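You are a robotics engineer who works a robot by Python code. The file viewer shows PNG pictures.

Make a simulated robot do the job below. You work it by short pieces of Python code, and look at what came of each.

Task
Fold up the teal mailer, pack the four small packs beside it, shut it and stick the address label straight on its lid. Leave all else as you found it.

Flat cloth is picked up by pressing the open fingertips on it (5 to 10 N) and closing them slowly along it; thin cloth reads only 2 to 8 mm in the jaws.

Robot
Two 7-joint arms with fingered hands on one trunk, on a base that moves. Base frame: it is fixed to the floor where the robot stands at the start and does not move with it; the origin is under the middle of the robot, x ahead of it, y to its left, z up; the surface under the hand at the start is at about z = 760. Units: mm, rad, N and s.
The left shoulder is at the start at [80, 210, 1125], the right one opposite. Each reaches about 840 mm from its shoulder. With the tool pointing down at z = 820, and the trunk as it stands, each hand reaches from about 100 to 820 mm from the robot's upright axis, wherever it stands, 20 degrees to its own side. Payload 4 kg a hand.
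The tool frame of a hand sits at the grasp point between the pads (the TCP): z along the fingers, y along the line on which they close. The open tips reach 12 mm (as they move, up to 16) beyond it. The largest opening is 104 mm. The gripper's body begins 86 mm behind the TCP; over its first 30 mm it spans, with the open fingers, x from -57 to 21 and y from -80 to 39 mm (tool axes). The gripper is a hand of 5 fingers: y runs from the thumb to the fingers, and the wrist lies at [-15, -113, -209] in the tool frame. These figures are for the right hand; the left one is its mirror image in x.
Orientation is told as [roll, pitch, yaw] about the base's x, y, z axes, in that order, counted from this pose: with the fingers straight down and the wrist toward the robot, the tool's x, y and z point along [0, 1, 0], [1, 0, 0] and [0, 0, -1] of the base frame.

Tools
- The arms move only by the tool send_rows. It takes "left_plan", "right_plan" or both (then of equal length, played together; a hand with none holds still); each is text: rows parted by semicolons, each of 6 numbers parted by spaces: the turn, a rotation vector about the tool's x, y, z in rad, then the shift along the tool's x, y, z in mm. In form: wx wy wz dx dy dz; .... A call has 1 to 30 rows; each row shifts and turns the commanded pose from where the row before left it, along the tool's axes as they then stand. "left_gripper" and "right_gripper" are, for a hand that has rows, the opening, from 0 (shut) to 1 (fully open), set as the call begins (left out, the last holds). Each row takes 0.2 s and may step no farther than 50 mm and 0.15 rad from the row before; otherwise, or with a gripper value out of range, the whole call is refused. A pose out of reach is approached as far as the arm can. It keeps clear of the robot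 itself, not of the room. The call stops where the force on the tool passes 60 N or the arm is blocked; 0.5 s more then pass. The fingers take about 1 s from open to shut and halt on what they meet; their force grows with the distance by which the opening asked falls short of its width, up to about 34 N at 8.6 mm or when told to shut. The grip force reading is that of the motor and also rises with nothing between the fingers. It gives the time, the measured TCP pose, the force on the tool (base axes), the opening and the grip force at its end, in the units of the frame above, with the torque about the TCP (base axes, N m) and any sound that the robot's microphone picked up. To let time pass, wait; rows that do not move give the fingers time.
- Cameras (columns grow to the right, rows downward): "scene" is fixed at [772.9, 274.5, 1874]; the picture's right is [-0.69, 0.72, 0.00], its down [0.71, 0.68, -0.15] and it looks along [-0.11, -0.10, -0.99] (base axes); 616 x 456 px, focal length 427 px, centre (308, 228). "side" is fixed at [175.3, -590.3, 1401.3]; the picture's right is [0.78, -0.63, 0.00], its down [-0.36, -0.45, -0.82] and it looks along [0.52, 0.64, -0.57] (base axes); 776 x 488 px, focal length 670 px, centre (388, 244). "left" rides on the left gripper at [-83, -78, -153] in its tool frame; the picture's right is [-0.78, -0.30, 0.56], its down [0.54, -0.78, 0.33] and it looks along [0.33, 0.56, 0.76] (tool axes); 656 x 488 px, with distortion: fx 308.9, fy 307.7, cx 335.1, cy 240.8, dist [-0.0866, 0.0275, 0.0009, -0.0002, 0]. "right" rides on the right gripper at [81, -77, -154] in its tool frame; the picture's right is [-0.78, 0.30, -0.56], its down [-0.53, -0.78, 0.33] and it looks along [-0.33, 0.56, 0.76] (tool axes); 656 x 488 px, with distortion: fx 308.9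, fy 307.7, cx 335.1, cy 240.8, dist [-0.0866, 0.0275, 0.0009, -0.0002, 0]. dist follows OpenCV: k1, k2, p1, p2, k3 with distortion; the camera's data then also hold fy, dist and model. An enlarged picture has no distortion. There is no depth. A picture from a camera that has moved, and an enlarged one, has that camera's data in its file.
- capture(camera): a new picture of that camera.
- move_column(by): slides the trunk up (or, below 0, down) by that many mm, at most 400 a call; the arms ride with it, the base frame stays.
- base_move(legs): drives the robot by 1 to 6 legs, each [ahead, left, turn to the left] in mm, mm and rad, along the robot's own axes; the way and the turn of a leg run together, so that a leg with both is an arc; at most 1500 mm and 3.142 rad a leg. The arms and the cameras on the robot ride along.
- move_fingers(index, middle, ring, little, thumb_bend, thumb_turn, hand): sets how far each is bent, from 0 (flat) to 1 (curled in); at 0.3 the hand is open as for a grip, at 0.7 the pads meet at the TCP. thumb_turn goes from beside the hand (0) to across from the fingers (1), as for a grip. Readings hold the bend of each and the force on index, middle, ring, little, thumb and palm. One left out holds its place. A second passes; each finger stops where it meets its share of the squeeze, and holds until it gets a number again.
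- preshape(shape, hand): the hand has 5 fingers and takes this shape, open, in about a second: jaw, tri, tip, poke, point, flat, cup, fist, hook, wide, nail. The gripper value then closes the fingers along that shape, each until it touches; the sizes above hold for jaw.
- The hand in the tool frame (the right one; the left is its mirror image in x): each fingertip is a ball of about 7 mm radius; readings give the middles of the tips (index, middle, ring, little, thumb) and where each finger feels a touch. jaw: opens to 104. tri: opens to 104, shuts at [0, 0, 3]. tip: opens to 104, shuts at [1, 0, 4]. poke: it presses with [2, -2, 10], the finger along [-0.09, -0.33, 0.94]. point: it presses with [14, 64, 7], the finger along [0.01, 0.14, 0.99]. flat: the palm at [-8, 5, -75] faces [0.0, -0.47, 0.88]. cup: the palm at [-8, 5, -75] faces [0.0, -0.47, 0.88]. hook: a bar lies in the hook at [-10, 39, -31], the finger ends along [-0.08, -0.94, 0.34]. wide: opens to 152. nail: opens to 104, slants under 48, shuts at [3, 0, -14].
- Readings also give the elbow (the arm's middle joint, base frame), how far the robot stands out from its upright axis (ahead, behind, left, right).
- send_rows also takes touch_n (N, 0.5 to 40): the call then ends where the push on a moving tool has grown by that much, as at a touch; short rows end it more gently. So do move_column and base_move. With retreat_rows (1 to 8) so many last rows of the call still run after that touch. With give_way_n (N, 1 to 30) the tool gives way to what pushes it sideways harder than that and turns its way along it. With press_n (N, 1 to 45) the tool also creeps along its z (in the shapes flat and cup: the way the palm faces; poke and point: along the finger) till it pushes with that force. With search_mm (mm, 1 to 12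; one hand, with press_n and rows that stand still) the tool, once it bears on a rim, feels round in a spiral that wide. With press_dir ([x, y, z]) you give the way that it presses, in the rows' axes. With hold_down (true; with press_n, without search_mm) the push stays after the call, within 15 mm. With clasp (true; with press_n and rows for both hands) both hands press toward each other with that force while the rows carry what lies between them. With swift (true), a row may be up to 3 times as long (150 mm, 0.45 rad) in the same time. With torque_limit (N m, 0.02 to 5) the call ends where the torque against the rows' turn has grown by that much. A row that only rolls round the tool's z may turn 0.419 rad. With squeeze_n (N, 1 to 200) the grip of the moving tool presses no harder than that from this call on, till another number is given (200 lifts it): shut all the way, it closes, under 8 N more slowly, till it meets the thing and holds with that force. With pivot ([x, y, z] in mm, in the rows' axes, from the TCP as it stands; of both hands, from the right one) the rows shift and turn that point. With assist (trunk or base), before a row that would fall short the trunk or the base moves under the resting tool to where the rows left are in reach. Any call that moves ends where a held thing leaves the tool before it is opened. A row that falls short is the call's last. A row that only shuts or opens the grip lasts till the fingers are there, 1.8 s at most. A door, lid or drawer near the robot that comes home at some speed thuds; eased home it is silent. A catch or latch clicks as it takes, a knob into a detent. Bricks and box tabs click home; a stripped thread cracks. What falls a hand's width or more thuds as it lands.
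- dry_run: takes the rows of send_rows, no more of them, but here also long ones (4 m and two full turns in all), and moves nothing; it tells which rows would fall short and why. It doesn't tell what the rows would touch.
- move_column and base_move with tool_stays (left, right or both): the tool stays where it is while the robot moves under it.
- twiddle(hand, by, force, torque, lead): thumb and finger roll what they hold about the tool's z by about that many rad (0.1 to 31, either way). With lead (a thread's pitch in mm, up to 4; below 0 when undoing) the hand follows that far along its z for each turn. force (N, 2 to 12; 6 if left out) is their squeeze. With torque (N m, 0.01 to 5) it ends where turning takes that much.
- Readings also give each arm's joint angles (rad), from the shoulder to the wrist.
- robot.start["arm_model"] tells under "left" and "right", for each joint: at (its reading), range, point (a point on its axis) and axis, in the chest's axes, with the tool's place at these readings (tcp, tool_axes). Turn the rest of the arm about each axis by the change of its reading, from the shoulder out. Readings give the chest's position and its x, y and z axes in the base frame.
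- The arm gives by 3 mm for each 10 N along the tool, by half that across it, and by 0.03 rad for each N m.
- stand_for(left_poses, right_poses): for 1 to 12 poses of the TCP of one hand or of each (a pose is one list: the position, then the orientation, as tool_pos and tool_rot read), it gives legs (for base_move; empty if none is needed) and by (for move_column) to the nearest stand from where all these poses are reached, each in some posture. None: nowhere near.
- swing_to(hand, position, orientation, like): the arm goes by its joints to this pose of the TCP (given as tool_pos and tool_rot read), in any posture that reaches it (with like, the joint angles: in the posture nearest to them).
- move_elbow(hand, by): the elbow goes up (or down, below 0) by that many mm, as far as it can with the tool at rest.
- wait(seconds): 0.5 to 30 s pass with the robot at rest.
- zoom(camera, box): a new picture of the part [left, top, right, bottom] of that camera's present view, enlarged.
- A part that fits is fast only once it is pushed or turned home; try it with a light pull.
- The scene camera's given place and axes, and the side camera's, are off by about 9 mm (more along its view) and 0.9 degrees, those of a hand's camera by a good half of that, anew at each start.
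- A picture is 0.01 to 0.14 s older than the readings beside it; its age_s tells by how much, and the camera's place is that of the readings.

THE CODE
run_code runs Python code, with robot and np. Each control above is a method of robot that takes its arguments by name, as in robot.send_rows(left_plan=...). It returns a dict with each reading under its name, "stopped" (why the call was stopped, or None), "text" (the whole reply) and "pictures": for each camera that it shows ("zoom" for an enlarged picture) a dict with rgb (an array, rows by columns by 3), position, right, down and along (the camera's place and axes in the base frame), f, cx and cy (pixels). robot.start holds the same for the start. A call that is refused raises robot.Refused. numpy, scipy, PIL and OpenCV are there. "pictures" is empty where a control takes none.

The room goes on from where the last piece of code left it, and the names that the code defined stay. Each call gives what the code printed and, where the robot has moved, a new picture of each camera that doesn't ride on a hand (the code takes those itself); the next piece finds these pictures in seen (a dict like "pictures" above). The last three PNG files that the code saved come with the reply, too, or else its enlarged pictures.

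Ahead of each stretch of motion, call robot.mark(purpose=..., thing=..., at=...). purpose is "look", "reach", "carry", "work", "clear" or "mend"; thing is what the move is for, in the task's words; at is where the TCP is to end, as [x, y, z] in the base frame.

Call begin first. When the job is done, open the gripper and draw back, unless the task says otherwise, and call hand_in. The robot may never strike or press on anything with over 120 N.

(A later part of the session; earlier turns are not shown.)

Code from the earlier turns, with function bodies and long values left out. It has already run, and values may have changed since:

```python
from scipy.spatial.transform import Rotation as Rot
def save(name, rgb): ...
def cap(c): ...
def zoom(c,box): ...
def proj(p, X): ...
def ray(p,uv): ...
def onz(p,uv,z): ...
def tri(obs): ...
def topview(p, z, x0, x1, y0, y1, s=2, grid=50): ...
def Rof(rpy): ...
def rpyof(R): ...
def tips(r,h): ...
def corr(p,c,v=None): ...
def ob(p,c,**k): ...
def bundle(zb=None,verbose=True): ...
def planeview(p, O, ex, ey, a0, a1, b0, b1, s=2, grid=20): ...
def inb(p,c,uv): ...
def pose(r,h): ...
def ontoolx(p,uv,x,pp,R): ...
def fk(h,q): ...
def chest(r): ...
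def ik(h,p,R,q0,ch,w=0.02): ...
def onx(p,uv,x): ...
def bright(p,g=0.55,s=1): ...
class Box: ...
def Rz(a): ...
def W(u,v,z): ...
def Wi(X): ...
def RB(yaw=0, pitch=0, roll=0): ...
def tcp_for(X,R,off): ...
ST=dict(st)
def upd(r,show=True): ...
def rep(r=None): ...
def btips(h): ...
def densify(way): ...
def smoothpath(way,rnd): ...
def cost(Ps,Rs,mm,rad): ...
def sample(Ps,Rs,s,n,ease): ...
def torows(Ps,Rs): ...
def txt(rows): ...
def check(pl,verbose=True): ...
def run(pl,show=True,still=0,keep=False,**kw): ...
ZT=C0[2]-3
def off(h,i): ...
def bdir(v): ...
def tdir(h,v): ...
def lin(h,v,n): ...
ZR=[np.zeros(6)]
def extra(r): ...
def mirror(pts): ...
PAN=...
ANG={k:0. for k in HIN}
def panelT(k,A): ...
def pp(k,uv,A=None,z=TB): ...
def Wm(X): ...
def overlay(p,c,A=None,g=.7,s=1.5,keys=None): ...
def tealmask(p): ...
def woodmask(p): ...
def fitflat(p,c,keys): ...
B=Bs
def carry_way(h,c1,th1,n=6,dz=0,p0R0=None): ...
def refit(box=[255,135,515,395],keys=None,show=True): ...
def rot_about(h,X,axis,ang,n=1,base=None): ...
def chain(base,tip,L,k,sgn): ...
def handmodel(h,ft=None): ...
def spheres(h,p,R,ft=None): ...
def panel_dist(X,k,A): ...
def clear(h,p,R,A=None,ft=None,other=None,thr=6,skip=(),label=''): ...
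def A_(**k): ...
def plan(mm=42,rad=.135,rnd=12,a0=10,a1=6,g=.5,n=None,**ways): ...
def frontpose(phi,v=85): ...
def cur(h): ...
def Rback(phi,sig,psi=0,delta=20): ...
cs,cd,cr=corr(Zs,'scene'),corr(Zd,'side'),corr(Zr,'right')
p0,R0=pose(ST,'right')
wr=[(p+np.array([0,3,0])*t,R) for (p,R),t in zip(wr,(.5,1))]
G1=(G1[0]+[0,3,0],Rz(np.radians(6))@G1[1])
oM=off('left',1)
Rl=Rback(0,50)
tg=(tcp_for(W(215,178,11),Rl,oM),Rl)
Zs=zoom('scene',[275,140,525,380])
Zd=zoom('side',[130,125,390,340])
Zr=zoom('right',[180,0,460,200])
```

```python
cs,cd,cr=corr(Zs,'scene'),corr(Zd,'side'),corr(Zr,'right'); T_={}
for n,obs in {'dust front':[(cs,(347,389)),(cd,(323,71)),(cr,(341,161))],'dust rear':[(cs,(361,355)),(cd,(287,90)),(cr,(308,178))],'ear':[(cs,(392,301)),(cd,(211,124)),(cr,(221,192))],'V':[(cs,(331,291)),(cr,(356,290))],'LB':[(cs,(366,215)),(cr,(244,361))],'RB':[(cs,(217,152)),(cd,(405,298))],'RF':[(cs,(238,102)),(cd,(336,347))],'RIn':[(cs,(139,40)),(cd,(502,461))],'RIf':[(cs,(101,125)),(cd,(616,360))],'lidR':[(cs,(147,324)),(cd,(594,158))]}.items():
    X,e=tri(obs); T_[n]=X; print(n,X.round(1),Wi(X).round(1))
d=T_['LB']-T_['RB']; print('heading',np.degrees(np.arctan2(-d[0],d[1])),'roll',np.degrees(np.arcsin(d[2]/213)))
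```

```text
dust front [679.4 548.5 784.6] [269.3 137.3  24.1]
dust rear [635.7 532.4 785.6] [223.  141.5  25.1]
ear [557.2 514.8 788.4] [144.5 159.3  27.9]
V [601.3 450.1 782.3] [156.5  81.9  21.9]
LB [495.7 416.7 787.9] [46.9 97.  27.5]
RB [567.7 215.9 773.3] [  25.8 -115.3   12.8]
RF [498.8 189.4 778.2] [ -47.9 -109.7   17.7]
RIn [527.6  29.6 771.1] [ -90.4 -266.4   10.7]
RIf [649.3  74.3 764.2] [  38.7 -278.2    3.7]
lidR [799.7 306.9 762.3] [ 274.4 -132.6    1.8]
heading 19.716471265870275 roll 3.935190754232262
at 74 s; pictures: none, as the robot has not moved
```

```python
B.c=np.array([497,303,ZT]); B.th=np.radians(20.2)
p0,R0=pose(ST,'right'); q=rot_about('right',p0,bdir([1,0,0]),8)[-1]; q=(q[0]+[0,0,8],q[1])
Rl=Rback(0,46); 
def Lp(u,v,z,R): return (tcp_for(W(u,v,z),R,oM),R)
clear('left',*Lp(215,186,9.5,Rl))
robot.mark(purpose='reach',thing='teal mailer back wall and lid',at=list(Lp(220,150,9.5,Rl)[0]))
r=run(plan(mm=12,rad=.05,rnd=3,right=[q],left=[Lp(215,184,9.5,Rl)]),show=False)
r=run(plan(mm=12,rnd=3,left=[Lp(220,150,9.5,Rl)])); print(btips('left'))
Zs=zoom('scene',[275,140,525,380]); Zd=zoom('side',[130,125,390,340]); Zr=zoom('right',[180,0,460,200])
```

```text
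hands 294 (little_tip-index) {'index_tip/table': 5, 'middle_tip/table': 2, 'ringf_tip/table': 6}
t 76.8 stopped: None
  * right_touch [[6.8, 0.2, 4.8], [-10.3, -2.9, 3.4], [-25.4, -6.1, -1.5], None, [0.6, -4.5, 1.6]]
  * left joints allow a turn about the tool's z of [2.443, -0.175]
  left tcp [671.  499.6 833.9] box [231.2 124.4  73.5] rpy [ -0.5  63.9 110.1] F(box) [-1.  -0.5 -0.2] w 160.4 ff [0.4, 0.0, 0.0, 0.0, 0.0, 0.0] 
      q [ 0.5   1.1  -0.15  0.61  0.61 -1.7   1.58] elbow [334.2, 507.8, 971.3]
  right tcp [424.1 286.7 826.5] box [-74.    9.9  66.1] rpy [16.2 -9.2 28.8] F(box) [ 0.8  0.8 -0.3] w 0.4 ff [13.3, 3.4, 1.9, 0.1, 18.3, 0.0] 
      q [-1.77  0.7   1.45  1.9  -0.18 -1.24 -0.35] elbow [52.2, 144.7, 895.0]
[[237.4 153.3  13.4]
 [220.2 151.7  10.4]
 [202.2 155.7  13.7]
 [185.4 173.6  26.3]
 [337.3 185.1 155.1]]
at 77 s; pictures: scene, side, 172_zoom.png, 173_zoom.png, 174_zoom.png
```

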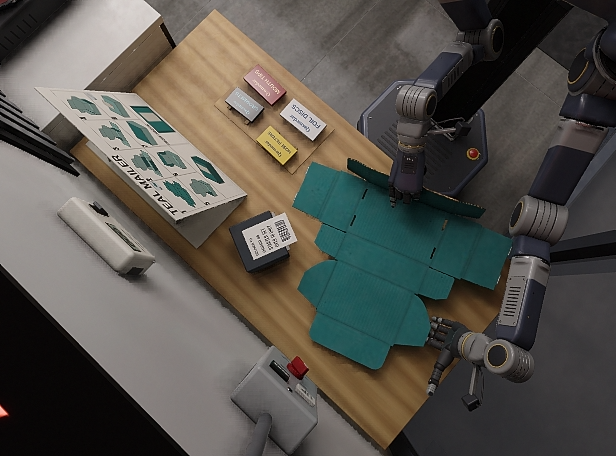

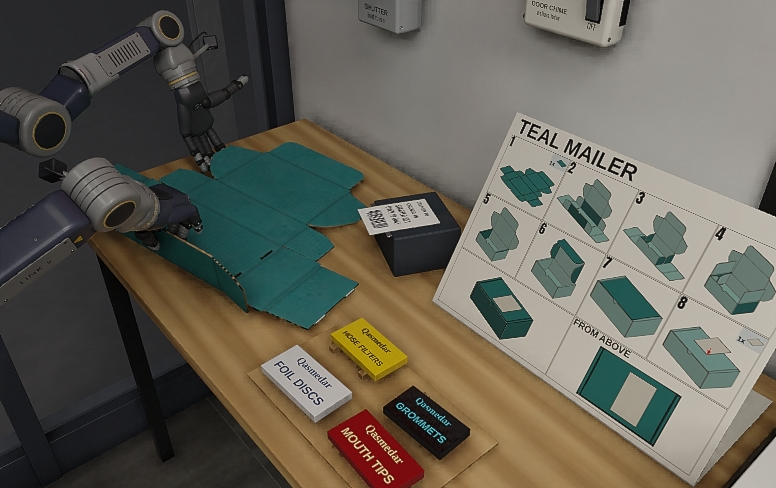

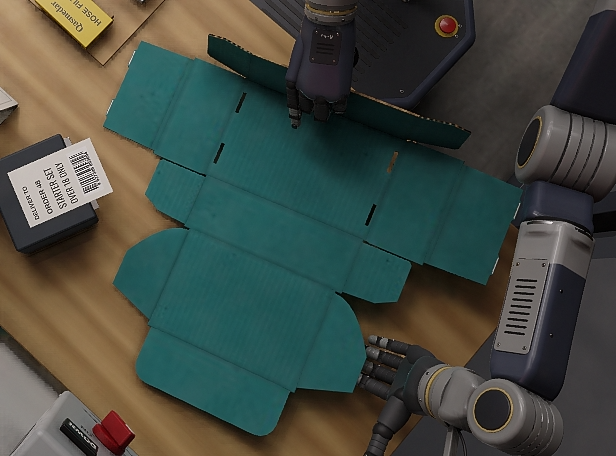

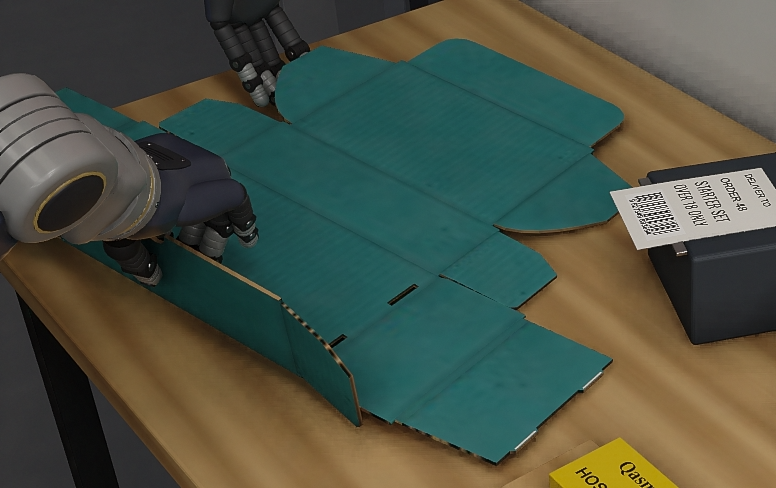

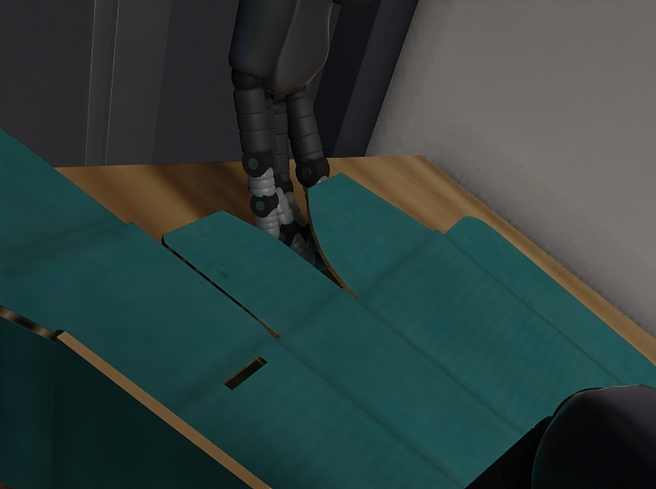

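```python
p0,R0=pose(ST,'right')
Rd_=RB(6,8,0); pd=np.array([p0[0],p0[1]+2,795.])
Rd_=Rot.from_rotvec(bdir([1,0,0])*np.radians(4)).as_matrix()@Rd_
robot.mark(purpose='carry',thing='teal mailer, set down',at=list(pd))
r=run(plan(mm=12,rad=.06,rnd=3,right=[(pd,Rd_)]),show=False); print(btips('right'),r['right_ft_force'])
RH=RB(0,-5); HP=W(-72,5,24)
robot.mark(purpose='work',thing='teal mailer base, held down',at=list(W(-72,5,12)))
r=upd(robot.send_rows(right_plan=txt(ZR*1),right_gripper=.66),False)
r=run(plan(mm=12,rad=.06,rnd=3,right=[(HP,RH)])); print(btips('right'))
Zs=zoom('scene',[275,140,525,380]); c_,t_=fitflat(Zs,'scene',['base','oR','sR','iR','oL','sL','iL']); B.c[:2]=c_; B.th=t_
ANG.update(front=72); save('a.png',overlay(Zs,'scene',s=1.8)); Rx=cap('right'); save('c.png',overlay(Rx,'right',s=1.4)); Zd=zoom('side',[130,125,390,340]); save('b.png',overlay(Zd,'side',s=1.4))
```

```text
[[-69.6  18.4  31.8]
 [-68.5   1.9  32.5]
 [-70.7 -16.2  34.4]
 [-29.4 -28.3  50.1]
 [-82.4  10.9  32. ]] [0.8, 0.2, 0.3]
t 81.9 stopped: None
  * right joints allow a turn about the tool's z of [2.443, -1.92]
  left tcp [670.8 499.3 833.8] box [230.9 124.2  73.4] rpy [ -0.6  63.9 110. ] F(box) [ 0.7 -0.1  0.1] w 159.6 ff [0.0, 0.0, 0.1, 0.0, 0.0, 0.0] 
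      q [ 0.5   1.09 -0.15  0.61  0.61 -1.7   1.58] elbow [333.4, 507.4, 970.9]
  right tcp [428.6 281.3 784.7] box [-71.7   3.3  24.3] rpy [-0.2  4.9 20.3] F(box) [ 0.2 -0.1 -0.7] w 97.2 ff [0.0, 0.0, 0.0, 0.0, 0.0, 0.0] 
      q [-1.63  0.68  1.1   1.65 -0.66 -1.36  0.03] elbow [82.0, 139.7, 885.3]
[[ -15.3    9.7   16.4]
 [ -15.1   -7.7   15.2]
 [ -14.6  -25.1   17.8]
 [ -14.   -38.9   37.5]
 [-128.6    3.6   26.9]]
fit [501.5 297.5] 15.57 median 35.83 2038
at 82 s; pictures: scene, side, a.png, c.png, b.png
```

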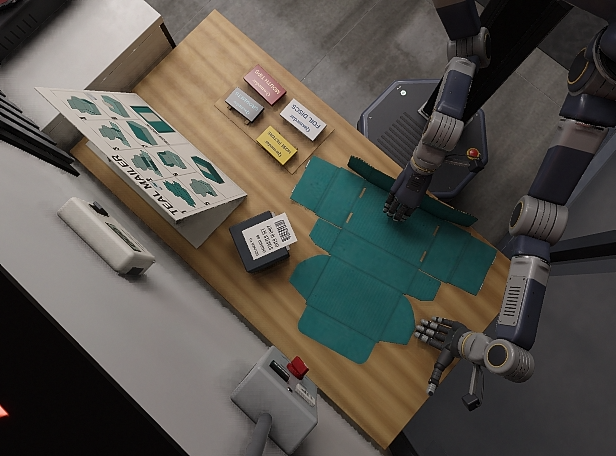

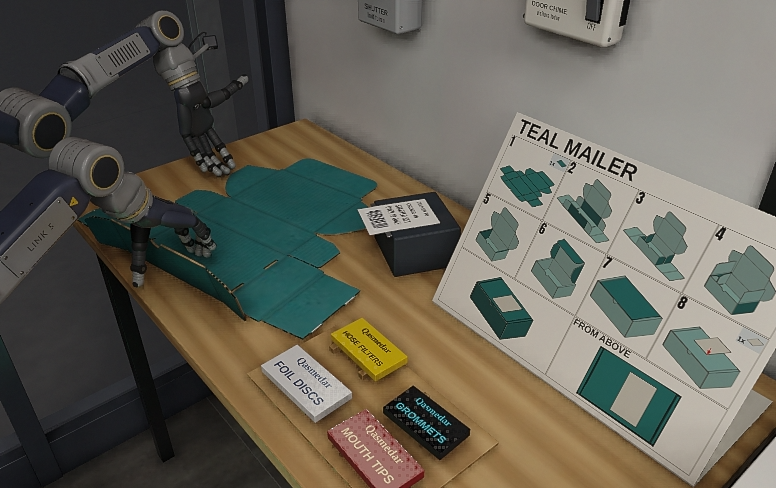

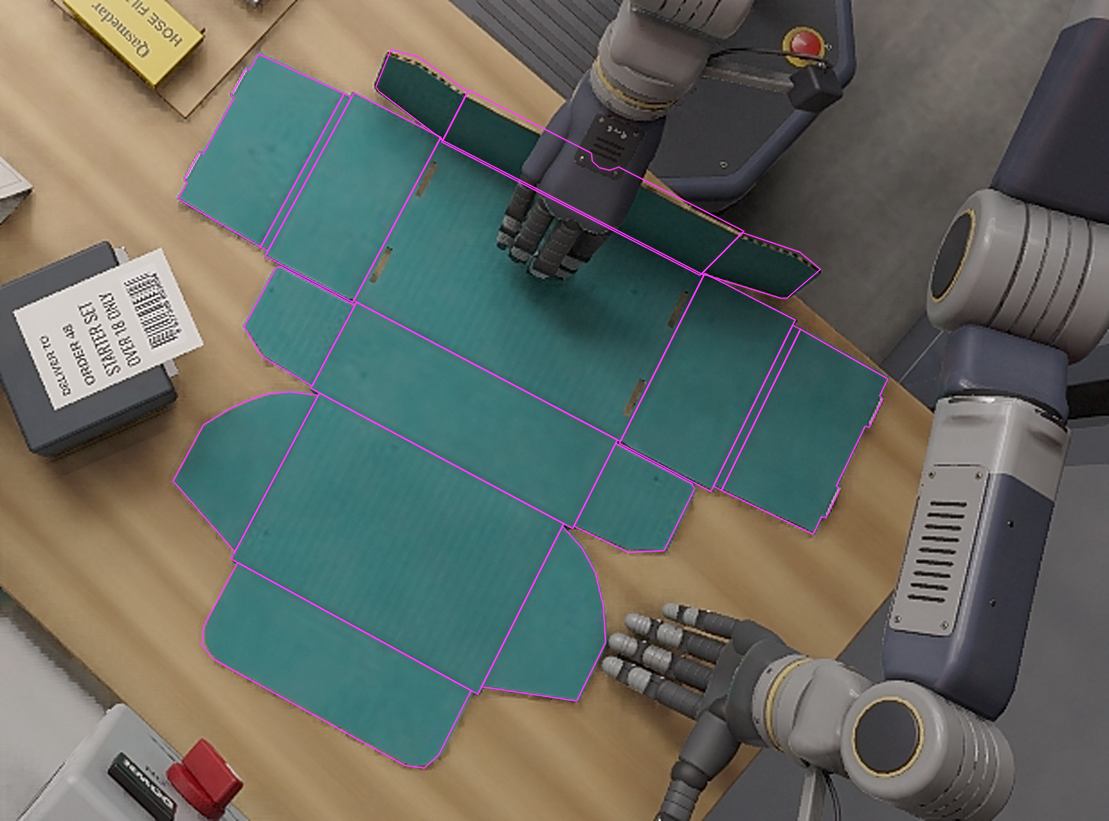

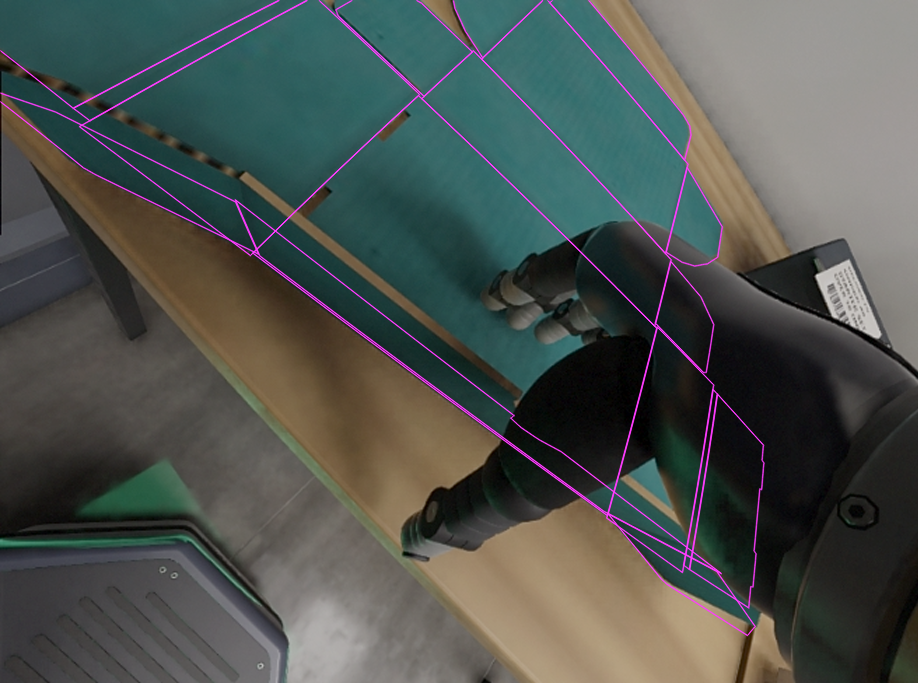

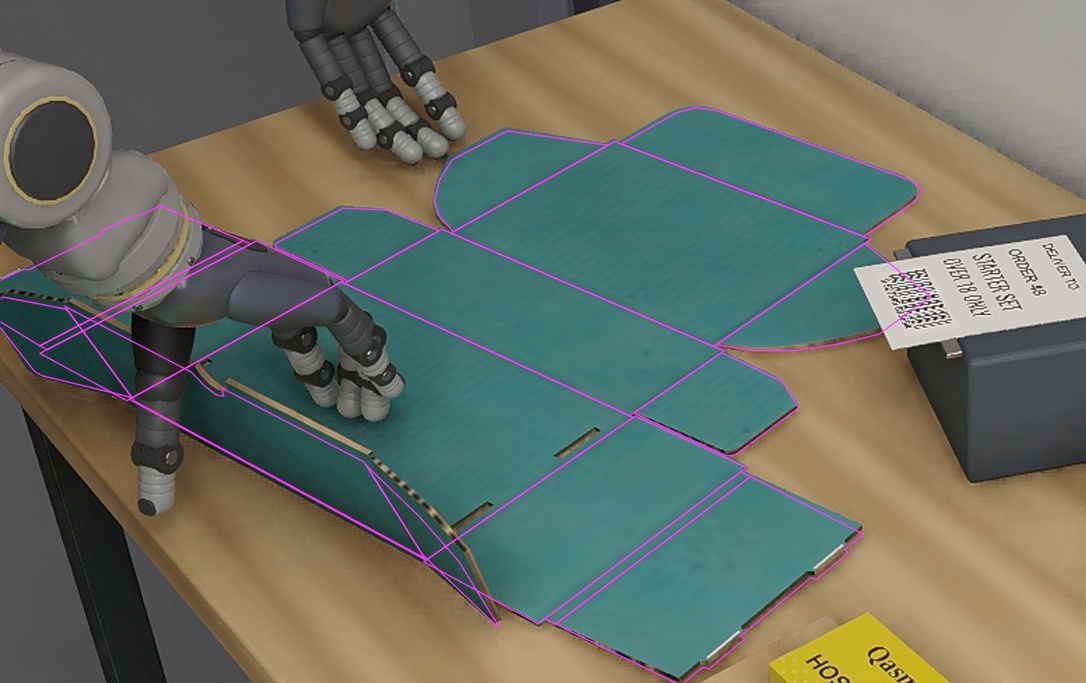

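```python
ANG.update(front=74)
robot.mark(purpose='mend',thing='teal mailer, tipped to reach under its lid',at=list(W(-81,58,36)))
Rl=Rback(0,46)
r=run(plan(mm=20,rnd=4,right=[(W(-76,25,36),RB(0,3)),(W(-81,58,38),RB(0,12))],left=[(tcp_for(W(205,232,16),Rl,oM),Rl)]),show=False,right_gripper=.4)
r=upd(robot.move_fingers(index=.62,middle=.62,ring=.62,little=.55,hand='left'),False)
r=upd(robot.send_rows(right_plan=txt(ZR*1),right_gripper=0,squeeze_n=32)); print(btips('right'),btips('left'),r['left_fingertips'])
Zr=zoom('right',[120,0,400,200]); Zd=zoom('side',[130,100,290,210])
```

```text
t 87.4 stopped: None
  * left_mean force [-0.1, -0.1, -0.05]
  * right_mean force [-0.09, 0.03, 0.21]
  * right_touch [[6.2, -1.0, 5.1], [-10.9, -1.2, 3.8], [-28.1, -2.2, 2.2], None, [-0.1, -5.3, 2.3]]
  * right joints allow a turn about the tool's z of [2.443, -4.014]
  left tcp [656.2 552.2 838. ] box [217.4 203.8  77.6] rpy [  0.9  64.1 106.5] F(box) [-0.5 -0.9 -0.3] w 146.0 ff [0.0, 0.1, 0.1, 0.0, 0.0, 0.0] 
      q [ 0.57  1.24 -0.16  0.34  0.61 -1.7   1.36] elbow [344.3, 534.1, 1009.9]
  right tcp [407.5 333.5 798.8] box [-80.9  59.9  38.4] rpy [  0.3 -11.8  15.5] F(box) [-0.   0.3  0.1] w 0.2 ff [6.8, 1.7, 4.0, 0.1, 12.3, 0.0] 
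      q [-1.72  0.45  0.79  1.66 -0.79 -1.23  0.57] elbow [79.4, 78.1, 852.3]
[[-77.2  65.6  35.6]
 [-76.2  48.   36.2]
 [-78.3  32.   38.4]
 [-79.9  16.6  50.8]
 [-90.7  60.7  33.5]] [[224.3 210.6  44. ]
 [206.1 208.5  59.8]
 [189.6 211.3  61.2]
 [173.7 227.4  56.6]
 [324.6 264.4 157.9]] [[-7.2, 33.1, 8.5], [11.1, 18.1, 3.6], [27.6, 18.2, 0.4], [43.5, 29.5, -12.0], [-106.8, -46.6, -89.7]]
at 87 s; pictures: scene, side, 186_zoom.png, 187_zoom.png
```

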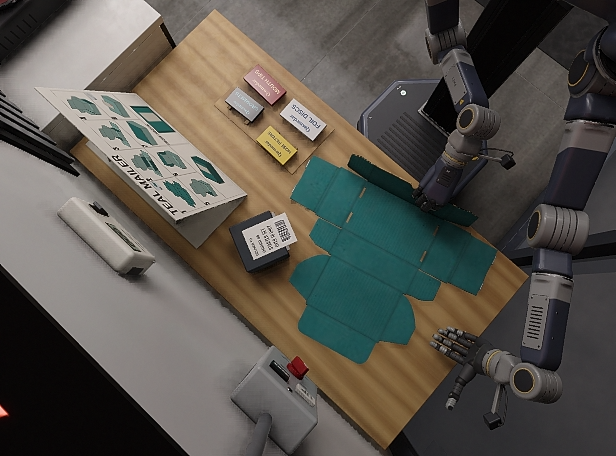

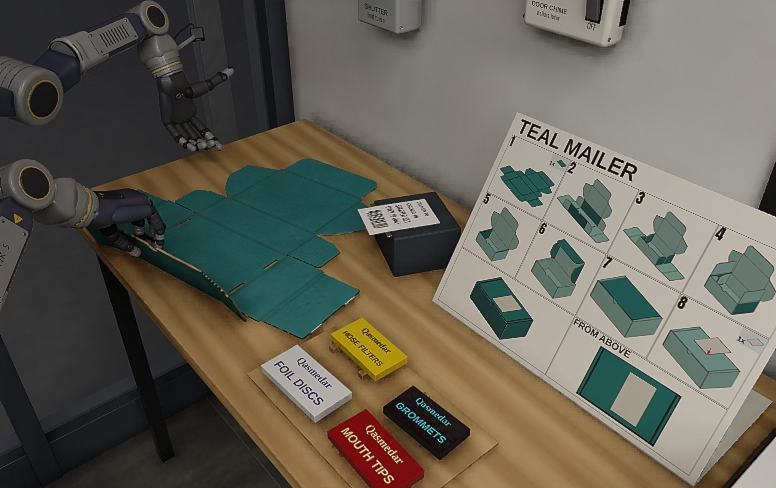

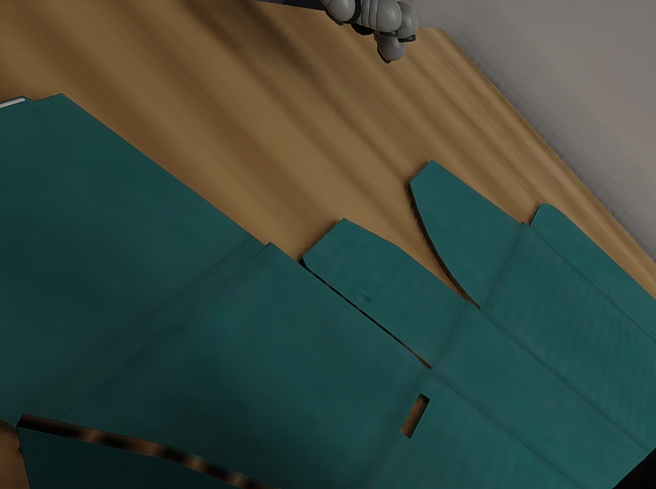

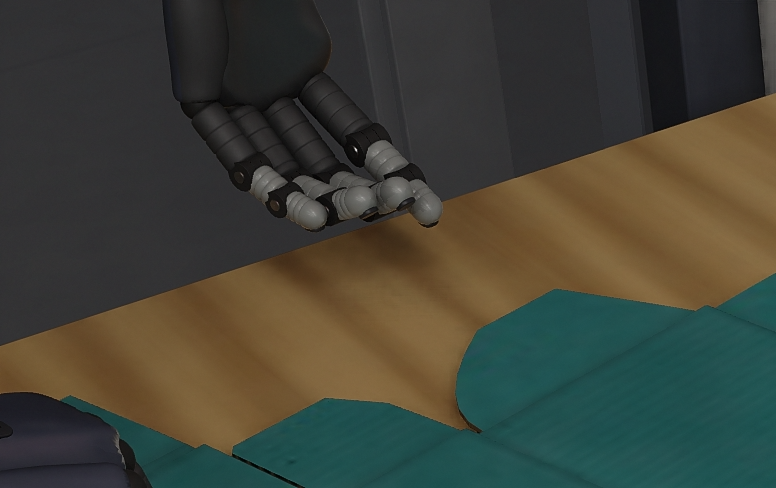

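```python
p0,R0=pose(ST,'right'); G0=(p0,R0)
Rq=Rot.from_rotvec(bdir([1,0,0])*np.radians(14)).as_matrix()@R0
wr=[(p0+[0,3,25],Rot.from_rotvec(bdir([1,0,0])*np.radians(8)).as_matrix()@R0),(p0+[-12,4,48],Rz(np.radians(7))@Rq),(p0+[-18,4,50],Rz(np.radians(12))@Rq)]
Rl=Rback(0,54); oM=off('left',1)
tg=Lp(205,232,36,Rl); clear('left',*tg,thr=12)
robot.mark(purpose='work',thing='teal mailer, tipped to reach under its lid',at=list(wr[-1][0]))
r=run(plan(mm=10,rad=.05,rnd=3,right=wr,left=[tg])); print(btips('left'))
Zs=zoom('scene',[275,140,525,380]); Zd=zoom('side',[130,110,390,330]); Zr=zoom('right',[140,0,460,230])
```

```text
hands 282 (little_tip-index) {'wrist/GLASS': -8}
t 89.7 stopped: None
  * right_touch [[6.4, 1.0, 4.6], [-9.2, -1.5, 2.8], [-25.8, -5.1, -2.4], None, [1.0, -3.2, 1.8]]
  * left joints allow a turn about the tool's z of [2.094, 0.0]
  * right joints allow a turn about the tool's z of [3.142, -4.014]
  left tcp [649.1 572.6 814.4] box [216.  225.4  54. ] rpy [ -0.3  55.8 105.1] F(box) [-0.4  0.1 -0.3] w 146.0 ff [0.0, 0.0, 0.0, 0.0, 0.0, 0.0] 
      q [ 0.58  1.21 -0.22  0.39  0.53 -1.66  1.36] elbow [336.7, 534.9, 1001.1]
  right tcp [389.2 337.8 849.6] box [-97.4  69.   89.2] rpy [ 14.4 -11.4  24.4] F(box) [-0.8  0.   0.6] w 0.2 ff [19.7, 6.6, 1.7, 0.1, 28.2, 0.1] 
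      q [-1.57  0.37  0.7   1.89 -0.33 -1.28  0.36] elbow [95.5, 56.5, 837.4]
[[223.3 236.9  21.8]
 [205.  232.6  36.9]
 [188.5 235.4  38.6]
 [172.6 252.   36.2]
 [322.7 273.  143.2]]
at 90 s; pictures: scene, side, 190_zoom.png, 191_zoom.png, 192_zoom.png
```

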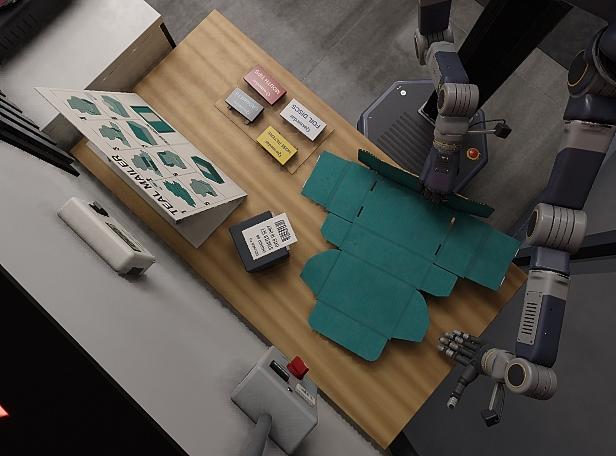

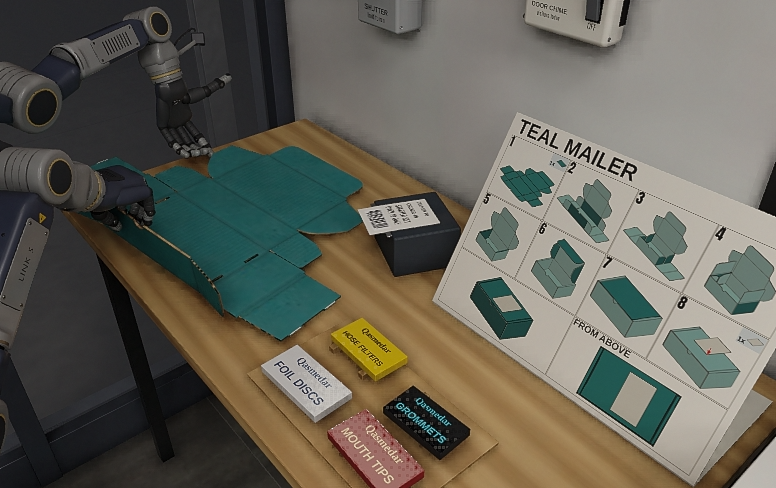

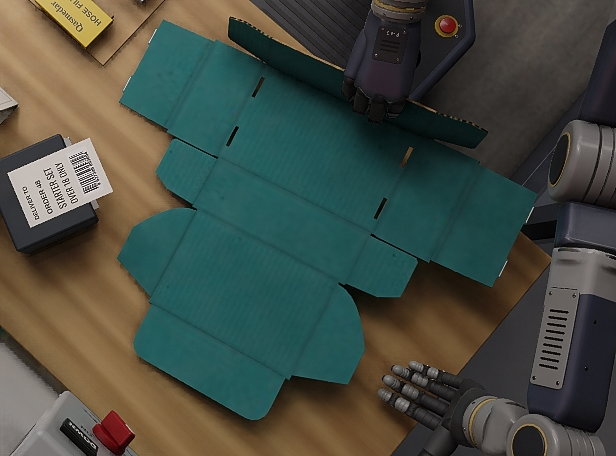

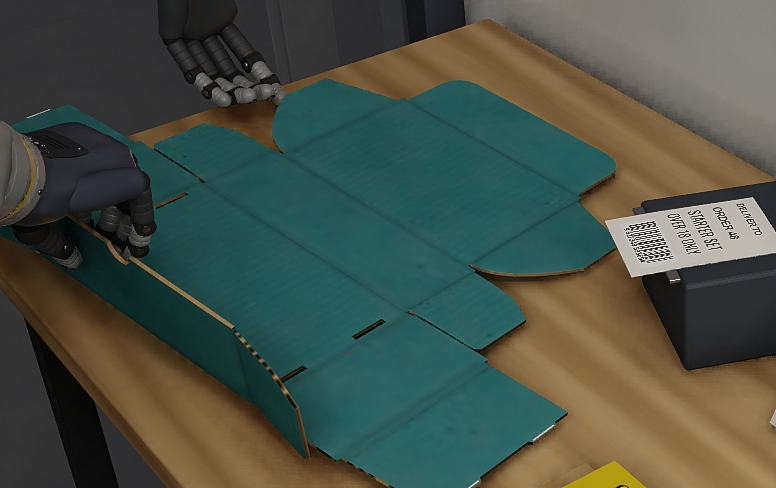

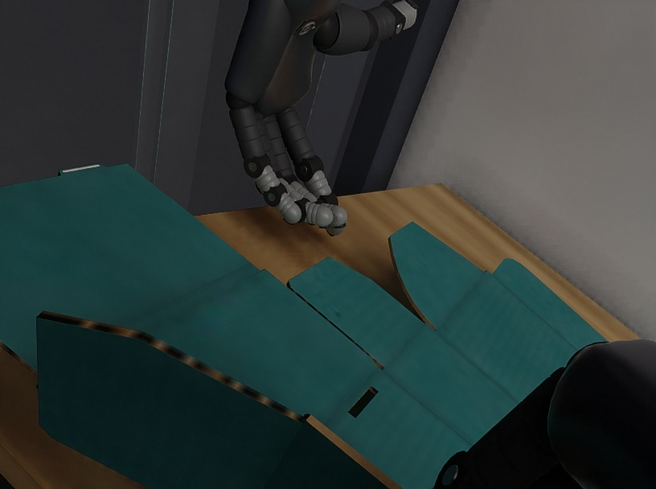

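```python
cs,cd,cr=corr(Zs,'scene'),corr(Zd,'side'),corr(Zr,'right'); T_={}
for n,obs in {'dust front':[(cs,(348,384)),(cd,(327,78)),(cr,(413,221))],'dust rear':[(cs,(365,350)),(cd,(285,94)),(cr,(391,236))],'ear':[(cs,(399,297)),(cd,(202,123)),(cr,(328,256))],'V':[(cs,(338,283)),(cr,(437,331))],'LB':[(cs,(380,208)),(cd,(171,199)),(cr,(363,402))],'RB':[(cs,(232,136)),(cd,(369,329))],'RF':[(cs,(258,87)),(cd,(291,375))],'RIf':[(cs,(119,101)),(cd,(568,413))],'lidR':[(cs,(150,302)),(cd,(580,194))],'lidL':[(cs,(289,379)),(cd,(402,98)),(cr,(488,271))]}.items():
    X,e=tri(obs); T_[n]=X; print(n,X.round(1),round(X[2]-ZT,1),np.abs(e).max())
d=T_['LB']-T_['RB']; hd=np.arctan2(-d[0],d[1]); print('heading',np.degrees(hd),'roll',np.degrees(np.arcsin(d[2]/213)))
print('centre',(T_['LB']+T_['RF'])/2)
```

```text
dust front [677.8 538.3 813.5] 53.1 2.0
dust rear [631.7 525.1 816.7] 56.2 2.0
ear [551.9 512.6 820.7] 60.2 2.9
V [590.9 446.6 807.2] 46.8 1.1
LB [483.5 420.6 814.9] 54.5 2.8
RB [539.4 215.9 782. ] 21.5 0.3
RF [467.6 195.2 787.4] 26.9 1.1
RIf [608.1  68.4 763.6] 3.2 0.5
lidR [776.6 289.  772.8] 12.3 0.5
lidL [723.1 483.7 800.9] 40.4 1.1
heading 15.260085548491013 roll 8.897898687856
centre [475.55 307.91 801.14]
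at 90 s; pictures: none, as the robot has not moved
```

```python
B.c=np.array([475.5,308,ZT]); B.th=np.radians(15.3)
Rl=Rback(0,54)
a=Lp(218,190,30.5,Rl); b=Lp(222,132,30.5,Rl); clear('left',*a,thr=8,skip=PAN); clear('left',*b,thr=8,skip=PAN)
robot.mark(purpose='reach',thing='teal mailer back wall and lid',at=list(b[0]))
r=run(plan(mm=20,rnd=6,left=[a,b]),show=False); print(r['left_ft_force'],r['left_finger forces'],btips('left'))
p0,R0=pose(ST,'right'); Rd_=Rot.from_rotvec(bdir([1,0,0])*np.radians(-7)).as_matrix()@R0; Rd_=Rz(np.radians(-3))@Rd_
pd=np.array([p0[0],p0[1]+6,803.])
robot.mark(purpose='carry',thing='teal mailer, set down',at=list(pd))
r=run(plan(mm=12,rad=.06,rnd=3,right=[(pd,Rd_)])); print(btips('right'))
Zs=zoom('scene',[275,140,525,380]); Zd=zoom('side',[130,110,390,330]); Zr=zoom('right',[140,0,460,230])
```

```text
hands 282 (little_tip-index) {}
 hands 261 (little_tip-middle) {}
[-0.4, 0.9, -0.5] [0.1, 0.0, 0.0, 0.0, 0.0, 0.1] [[239.7 136.4  13.9]
 [221.1 130.6  29.7]
 [205.  134.6  30.9]
 [190.8 150.4  27.9]
 [339.7 173.3 134.5]]
t 92.7 stopped: None
  * left_touch [[-8.2, 23.2, -34.5], None, None, None, None]
  * right_touch [[7.8, 0.8, 5.0], [-8.7, -1.7, 2.0], [-26.7, -4.5, -0.6], None, [0.1, -2.3, 2.3]]
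  * right joints allow a turn about the tool's z of [1.222, -4.014]
  left tcp [667.5 490.7 806.6] box [233.4 125.6  46.2] rpy [  0.4  56.  105.7] F(box) [1.  1.  0.7] w 144.8 ff [0.8, 0.0, 0.1, 0.1, 0.0, 0.0] 
      q [ 0.46  1.1  -0.26  0.58  0.56 -1.68  1.55] elbow [339.7, 502.0, 971.1]
  right tcp [389.6 342.5 802.4] box [-73.8  55.9  42. ] rpy [  7.5 -10.2  22.8] F(box) [-0.7  0.2  1.6] w 0.2 ff [20.7, 7.0, 1.9, 0.0, 29.4, 0.0] 
      q [-1.56  0.34  0.61  1.75 -0.48 -1.23  0.5 ] elbow [96.6, 47.7, 837.5]
[[-69.5  63.3  38.7]
 [-68.2  46.7  38. ]
 [-69.3  29.5  39.3]
 [-66.5  13.2  48.2]
 [-81.3  56.3  38.6]]
at 93 s; pictures: scene, side, 196_zoom.png, 197_zoom.png, 198_zoom.png
```

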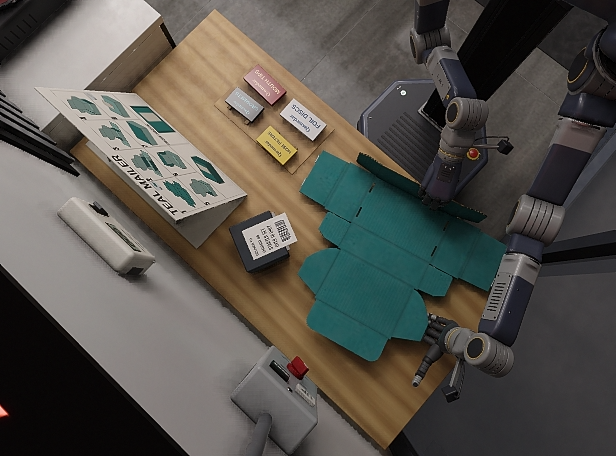

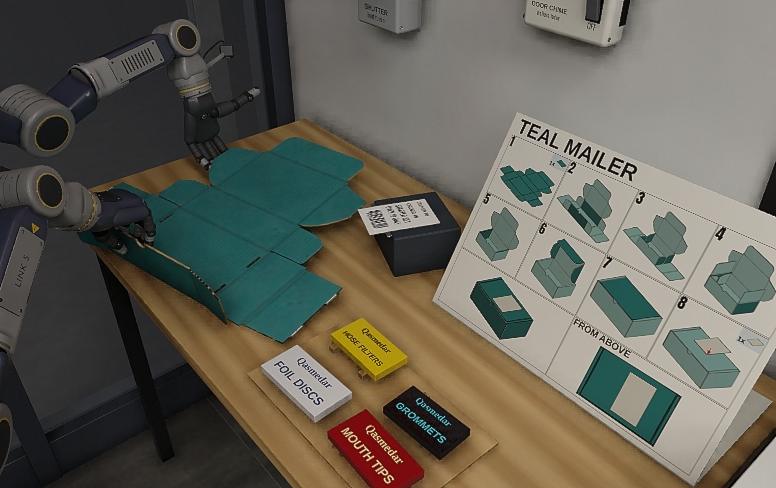

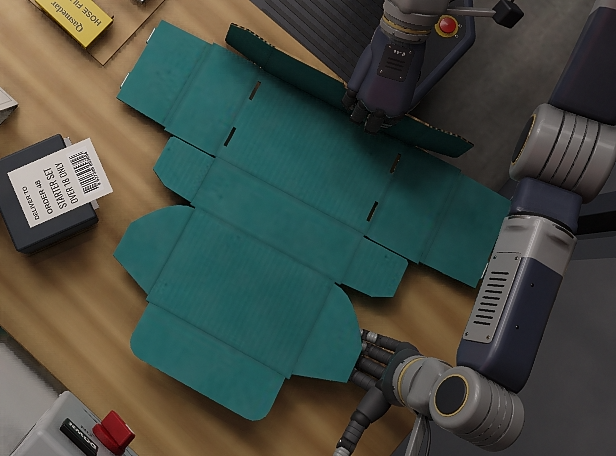

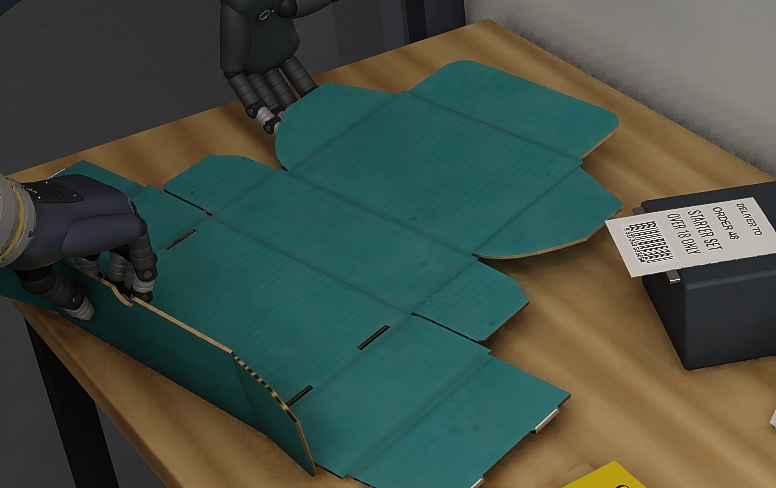

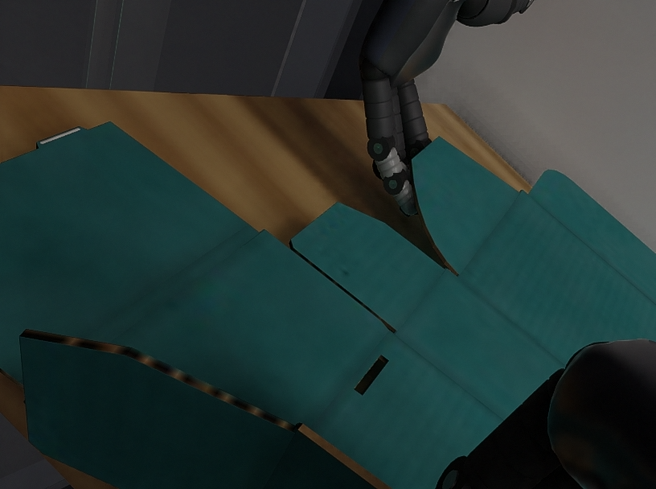

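```python
Rl=Rback(0,38); b=Lp(220,128,46,Rl); clear('left',*b,thr=8,skip=PAN)
robot.mark(purpose='work',thing='teal mailer back wall and lid',at=list(b[0]))
r=run(plan(mm=12,rnd=3,left=[b]),show=False); print(r['left_finger forces'],r.get('left_touch'),btips('left'))
robot.mark(purpose='work',thing='teal mailer base, held down',at=list(W(-70,45,12)))
r=upd(robot.send_rows(right_plan=txt(ZR*1),right_gripper=.66),False); print(r['left_finger forces'],btips('right'))
Zs=zoom('scene',[275,140,525,380]); Zd=zoom('side',[130,110,390,330]); Zr=zoom('right',[140,0,460,230])
```

```text
hands 241 (little_tip-middle) {}
[0.0, 0.0, 0.7, 0.1, 0.1, 0.0] [None, None, [29.7, 11.5, 0.7], None, None] [[237.1 127.7  35.2]
 [219.2 126.9  48.2]
 [202.  131.4  47.7]
 [187.  146.6  40.1]
 [336.8 196.6 138.6]]
[0.0, 0.1, 0.5, 0.1, 0.0, 0.0] [[ -18.    70.1   50.4]
 [ -15.6   53.1   46.6]
 [ -12.8   35.9   48.8]
 [ -15.1   18.7   62.9]
 [-130.5   49.2   29.7]]
at 96 s; pictures: scene, side, 202_zoom.png, 203_zoom.png, 204_zoom.png
```

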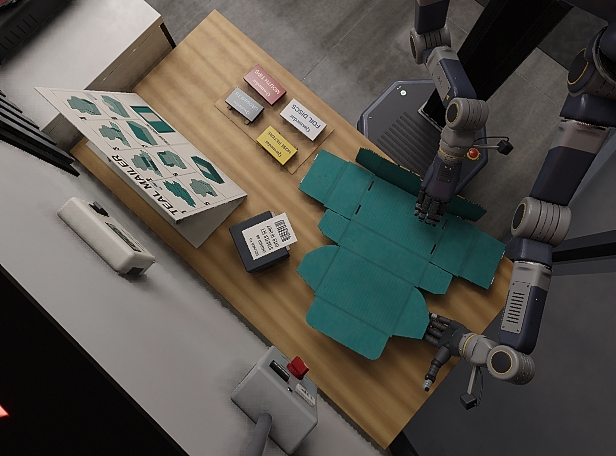

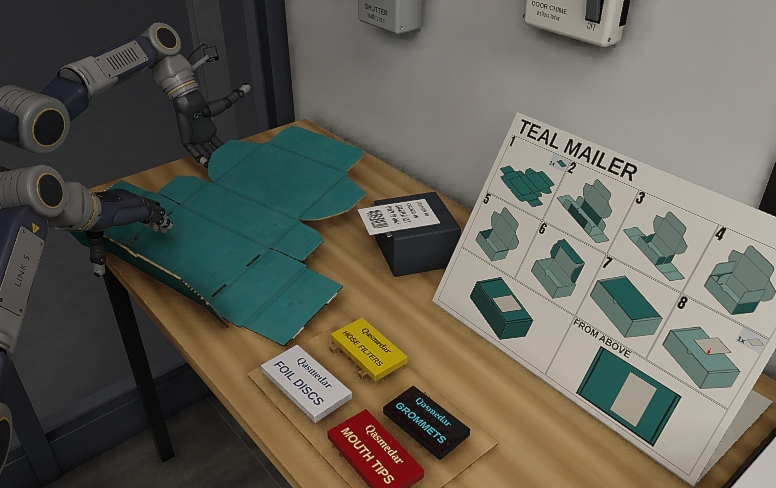

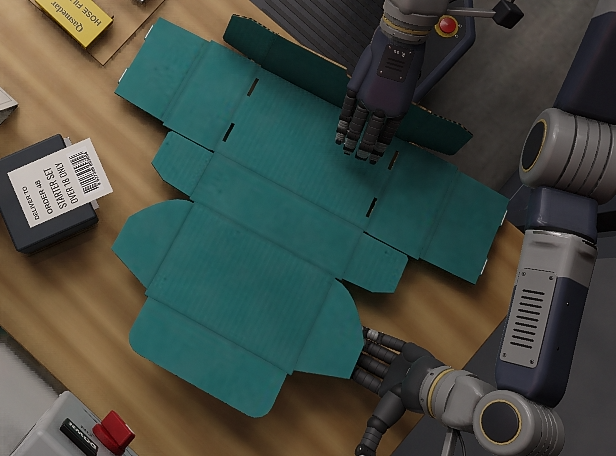

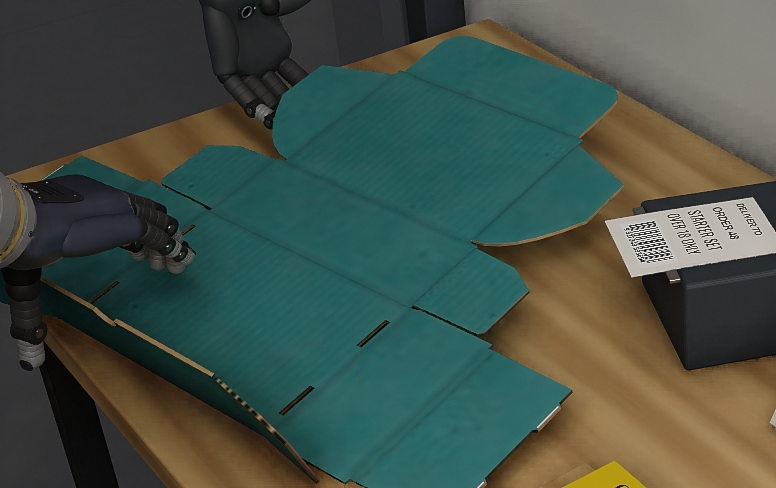

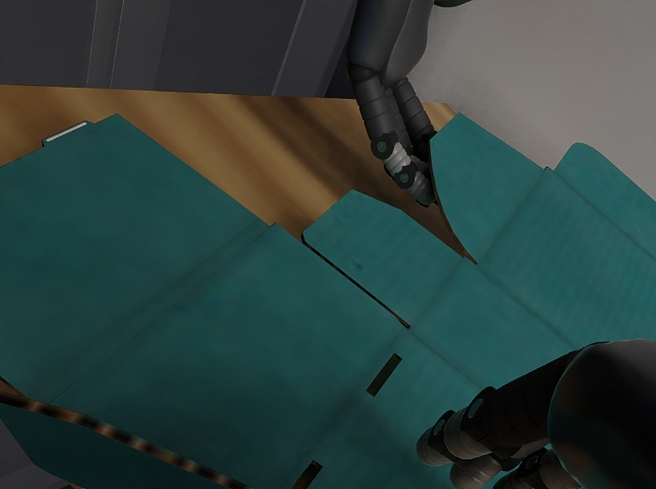

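```python
B.c=np.array([472,301,ZT])
r=run(plan(mm=10,rad=.07,rnd=3,right=[(W(-76,40,17),RB(0,-5))]),show=False)
r=upd(robot.send_rows(right_plan=txt(ZR*2),press_n=20,hold_down=True)); print(btips('right'),btips('left'))
Zs=zoom('scene',[275,140,525,380]); Zd=zoom('side',[130,110,390,330]); Zr=zoom('right',[100,0,460,260])
```

```text
t 99.1 stopped: None
  * left_mean force [0.05, 0.55, -2.5]
  * left_touch [None, None, [27.2, 10.9, -0.6], None, None]
  * right_mean force [-0.22, 1.42, 11.24]
  * right_still pressing with 20
  * right_touch [None, [-9.4, 60.8, 10.7], None, None, None]
  * right joints allow a turn about the tool's z of [2.269, -3.316]
  left tcp [665.9 488.6 826.1] box [236.5 129.8  65.7] rpy [ -0.5  72.2 104.8] F(box) [ 1.8 -1.6 -1.7] w 144.5 ff [0.0, 0.0, 1.9, 0.0, 0.1, 0.0] 
      q [ 0.51  1.12 -0.12  0.47  0.71 -1.69  1.42] elbow [333.7, 511.7, 975.7]
  right tcp [389.8 320.1 777.9] box [-74.2  40.1  17.5] rpy [ 0.1  3.2 15.1] F(box) [ 0.6 -0.3 12.6] w 101.2 ff [0.0, 12.6, 0.0, 0.1, 0.1, 0.0] 
      q [-1.5   0.49  0.62  1.6  -0.6  -1.48  0.5 ] elbow [105.9, 90.6, 852.7]
[[ -16.9   46.1   12. ]
 [ -17.    27.7   10.7]
 [ -16.6   11.6   14.8]
 [ -17.7   -3.1   31.6]
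 [-133.    40.8   18.9]] [[242.9 131.5  35.1]
 [224.7 131.7  47.6]
 [209.8 133.7  50.8]
 [192.8 150.5  40.2]
 [343.2 200.8 137.7]]
at 99 s; pictures: scene, side, 208_zoom.png, 209_zoom.png, 210_zoom.png
```

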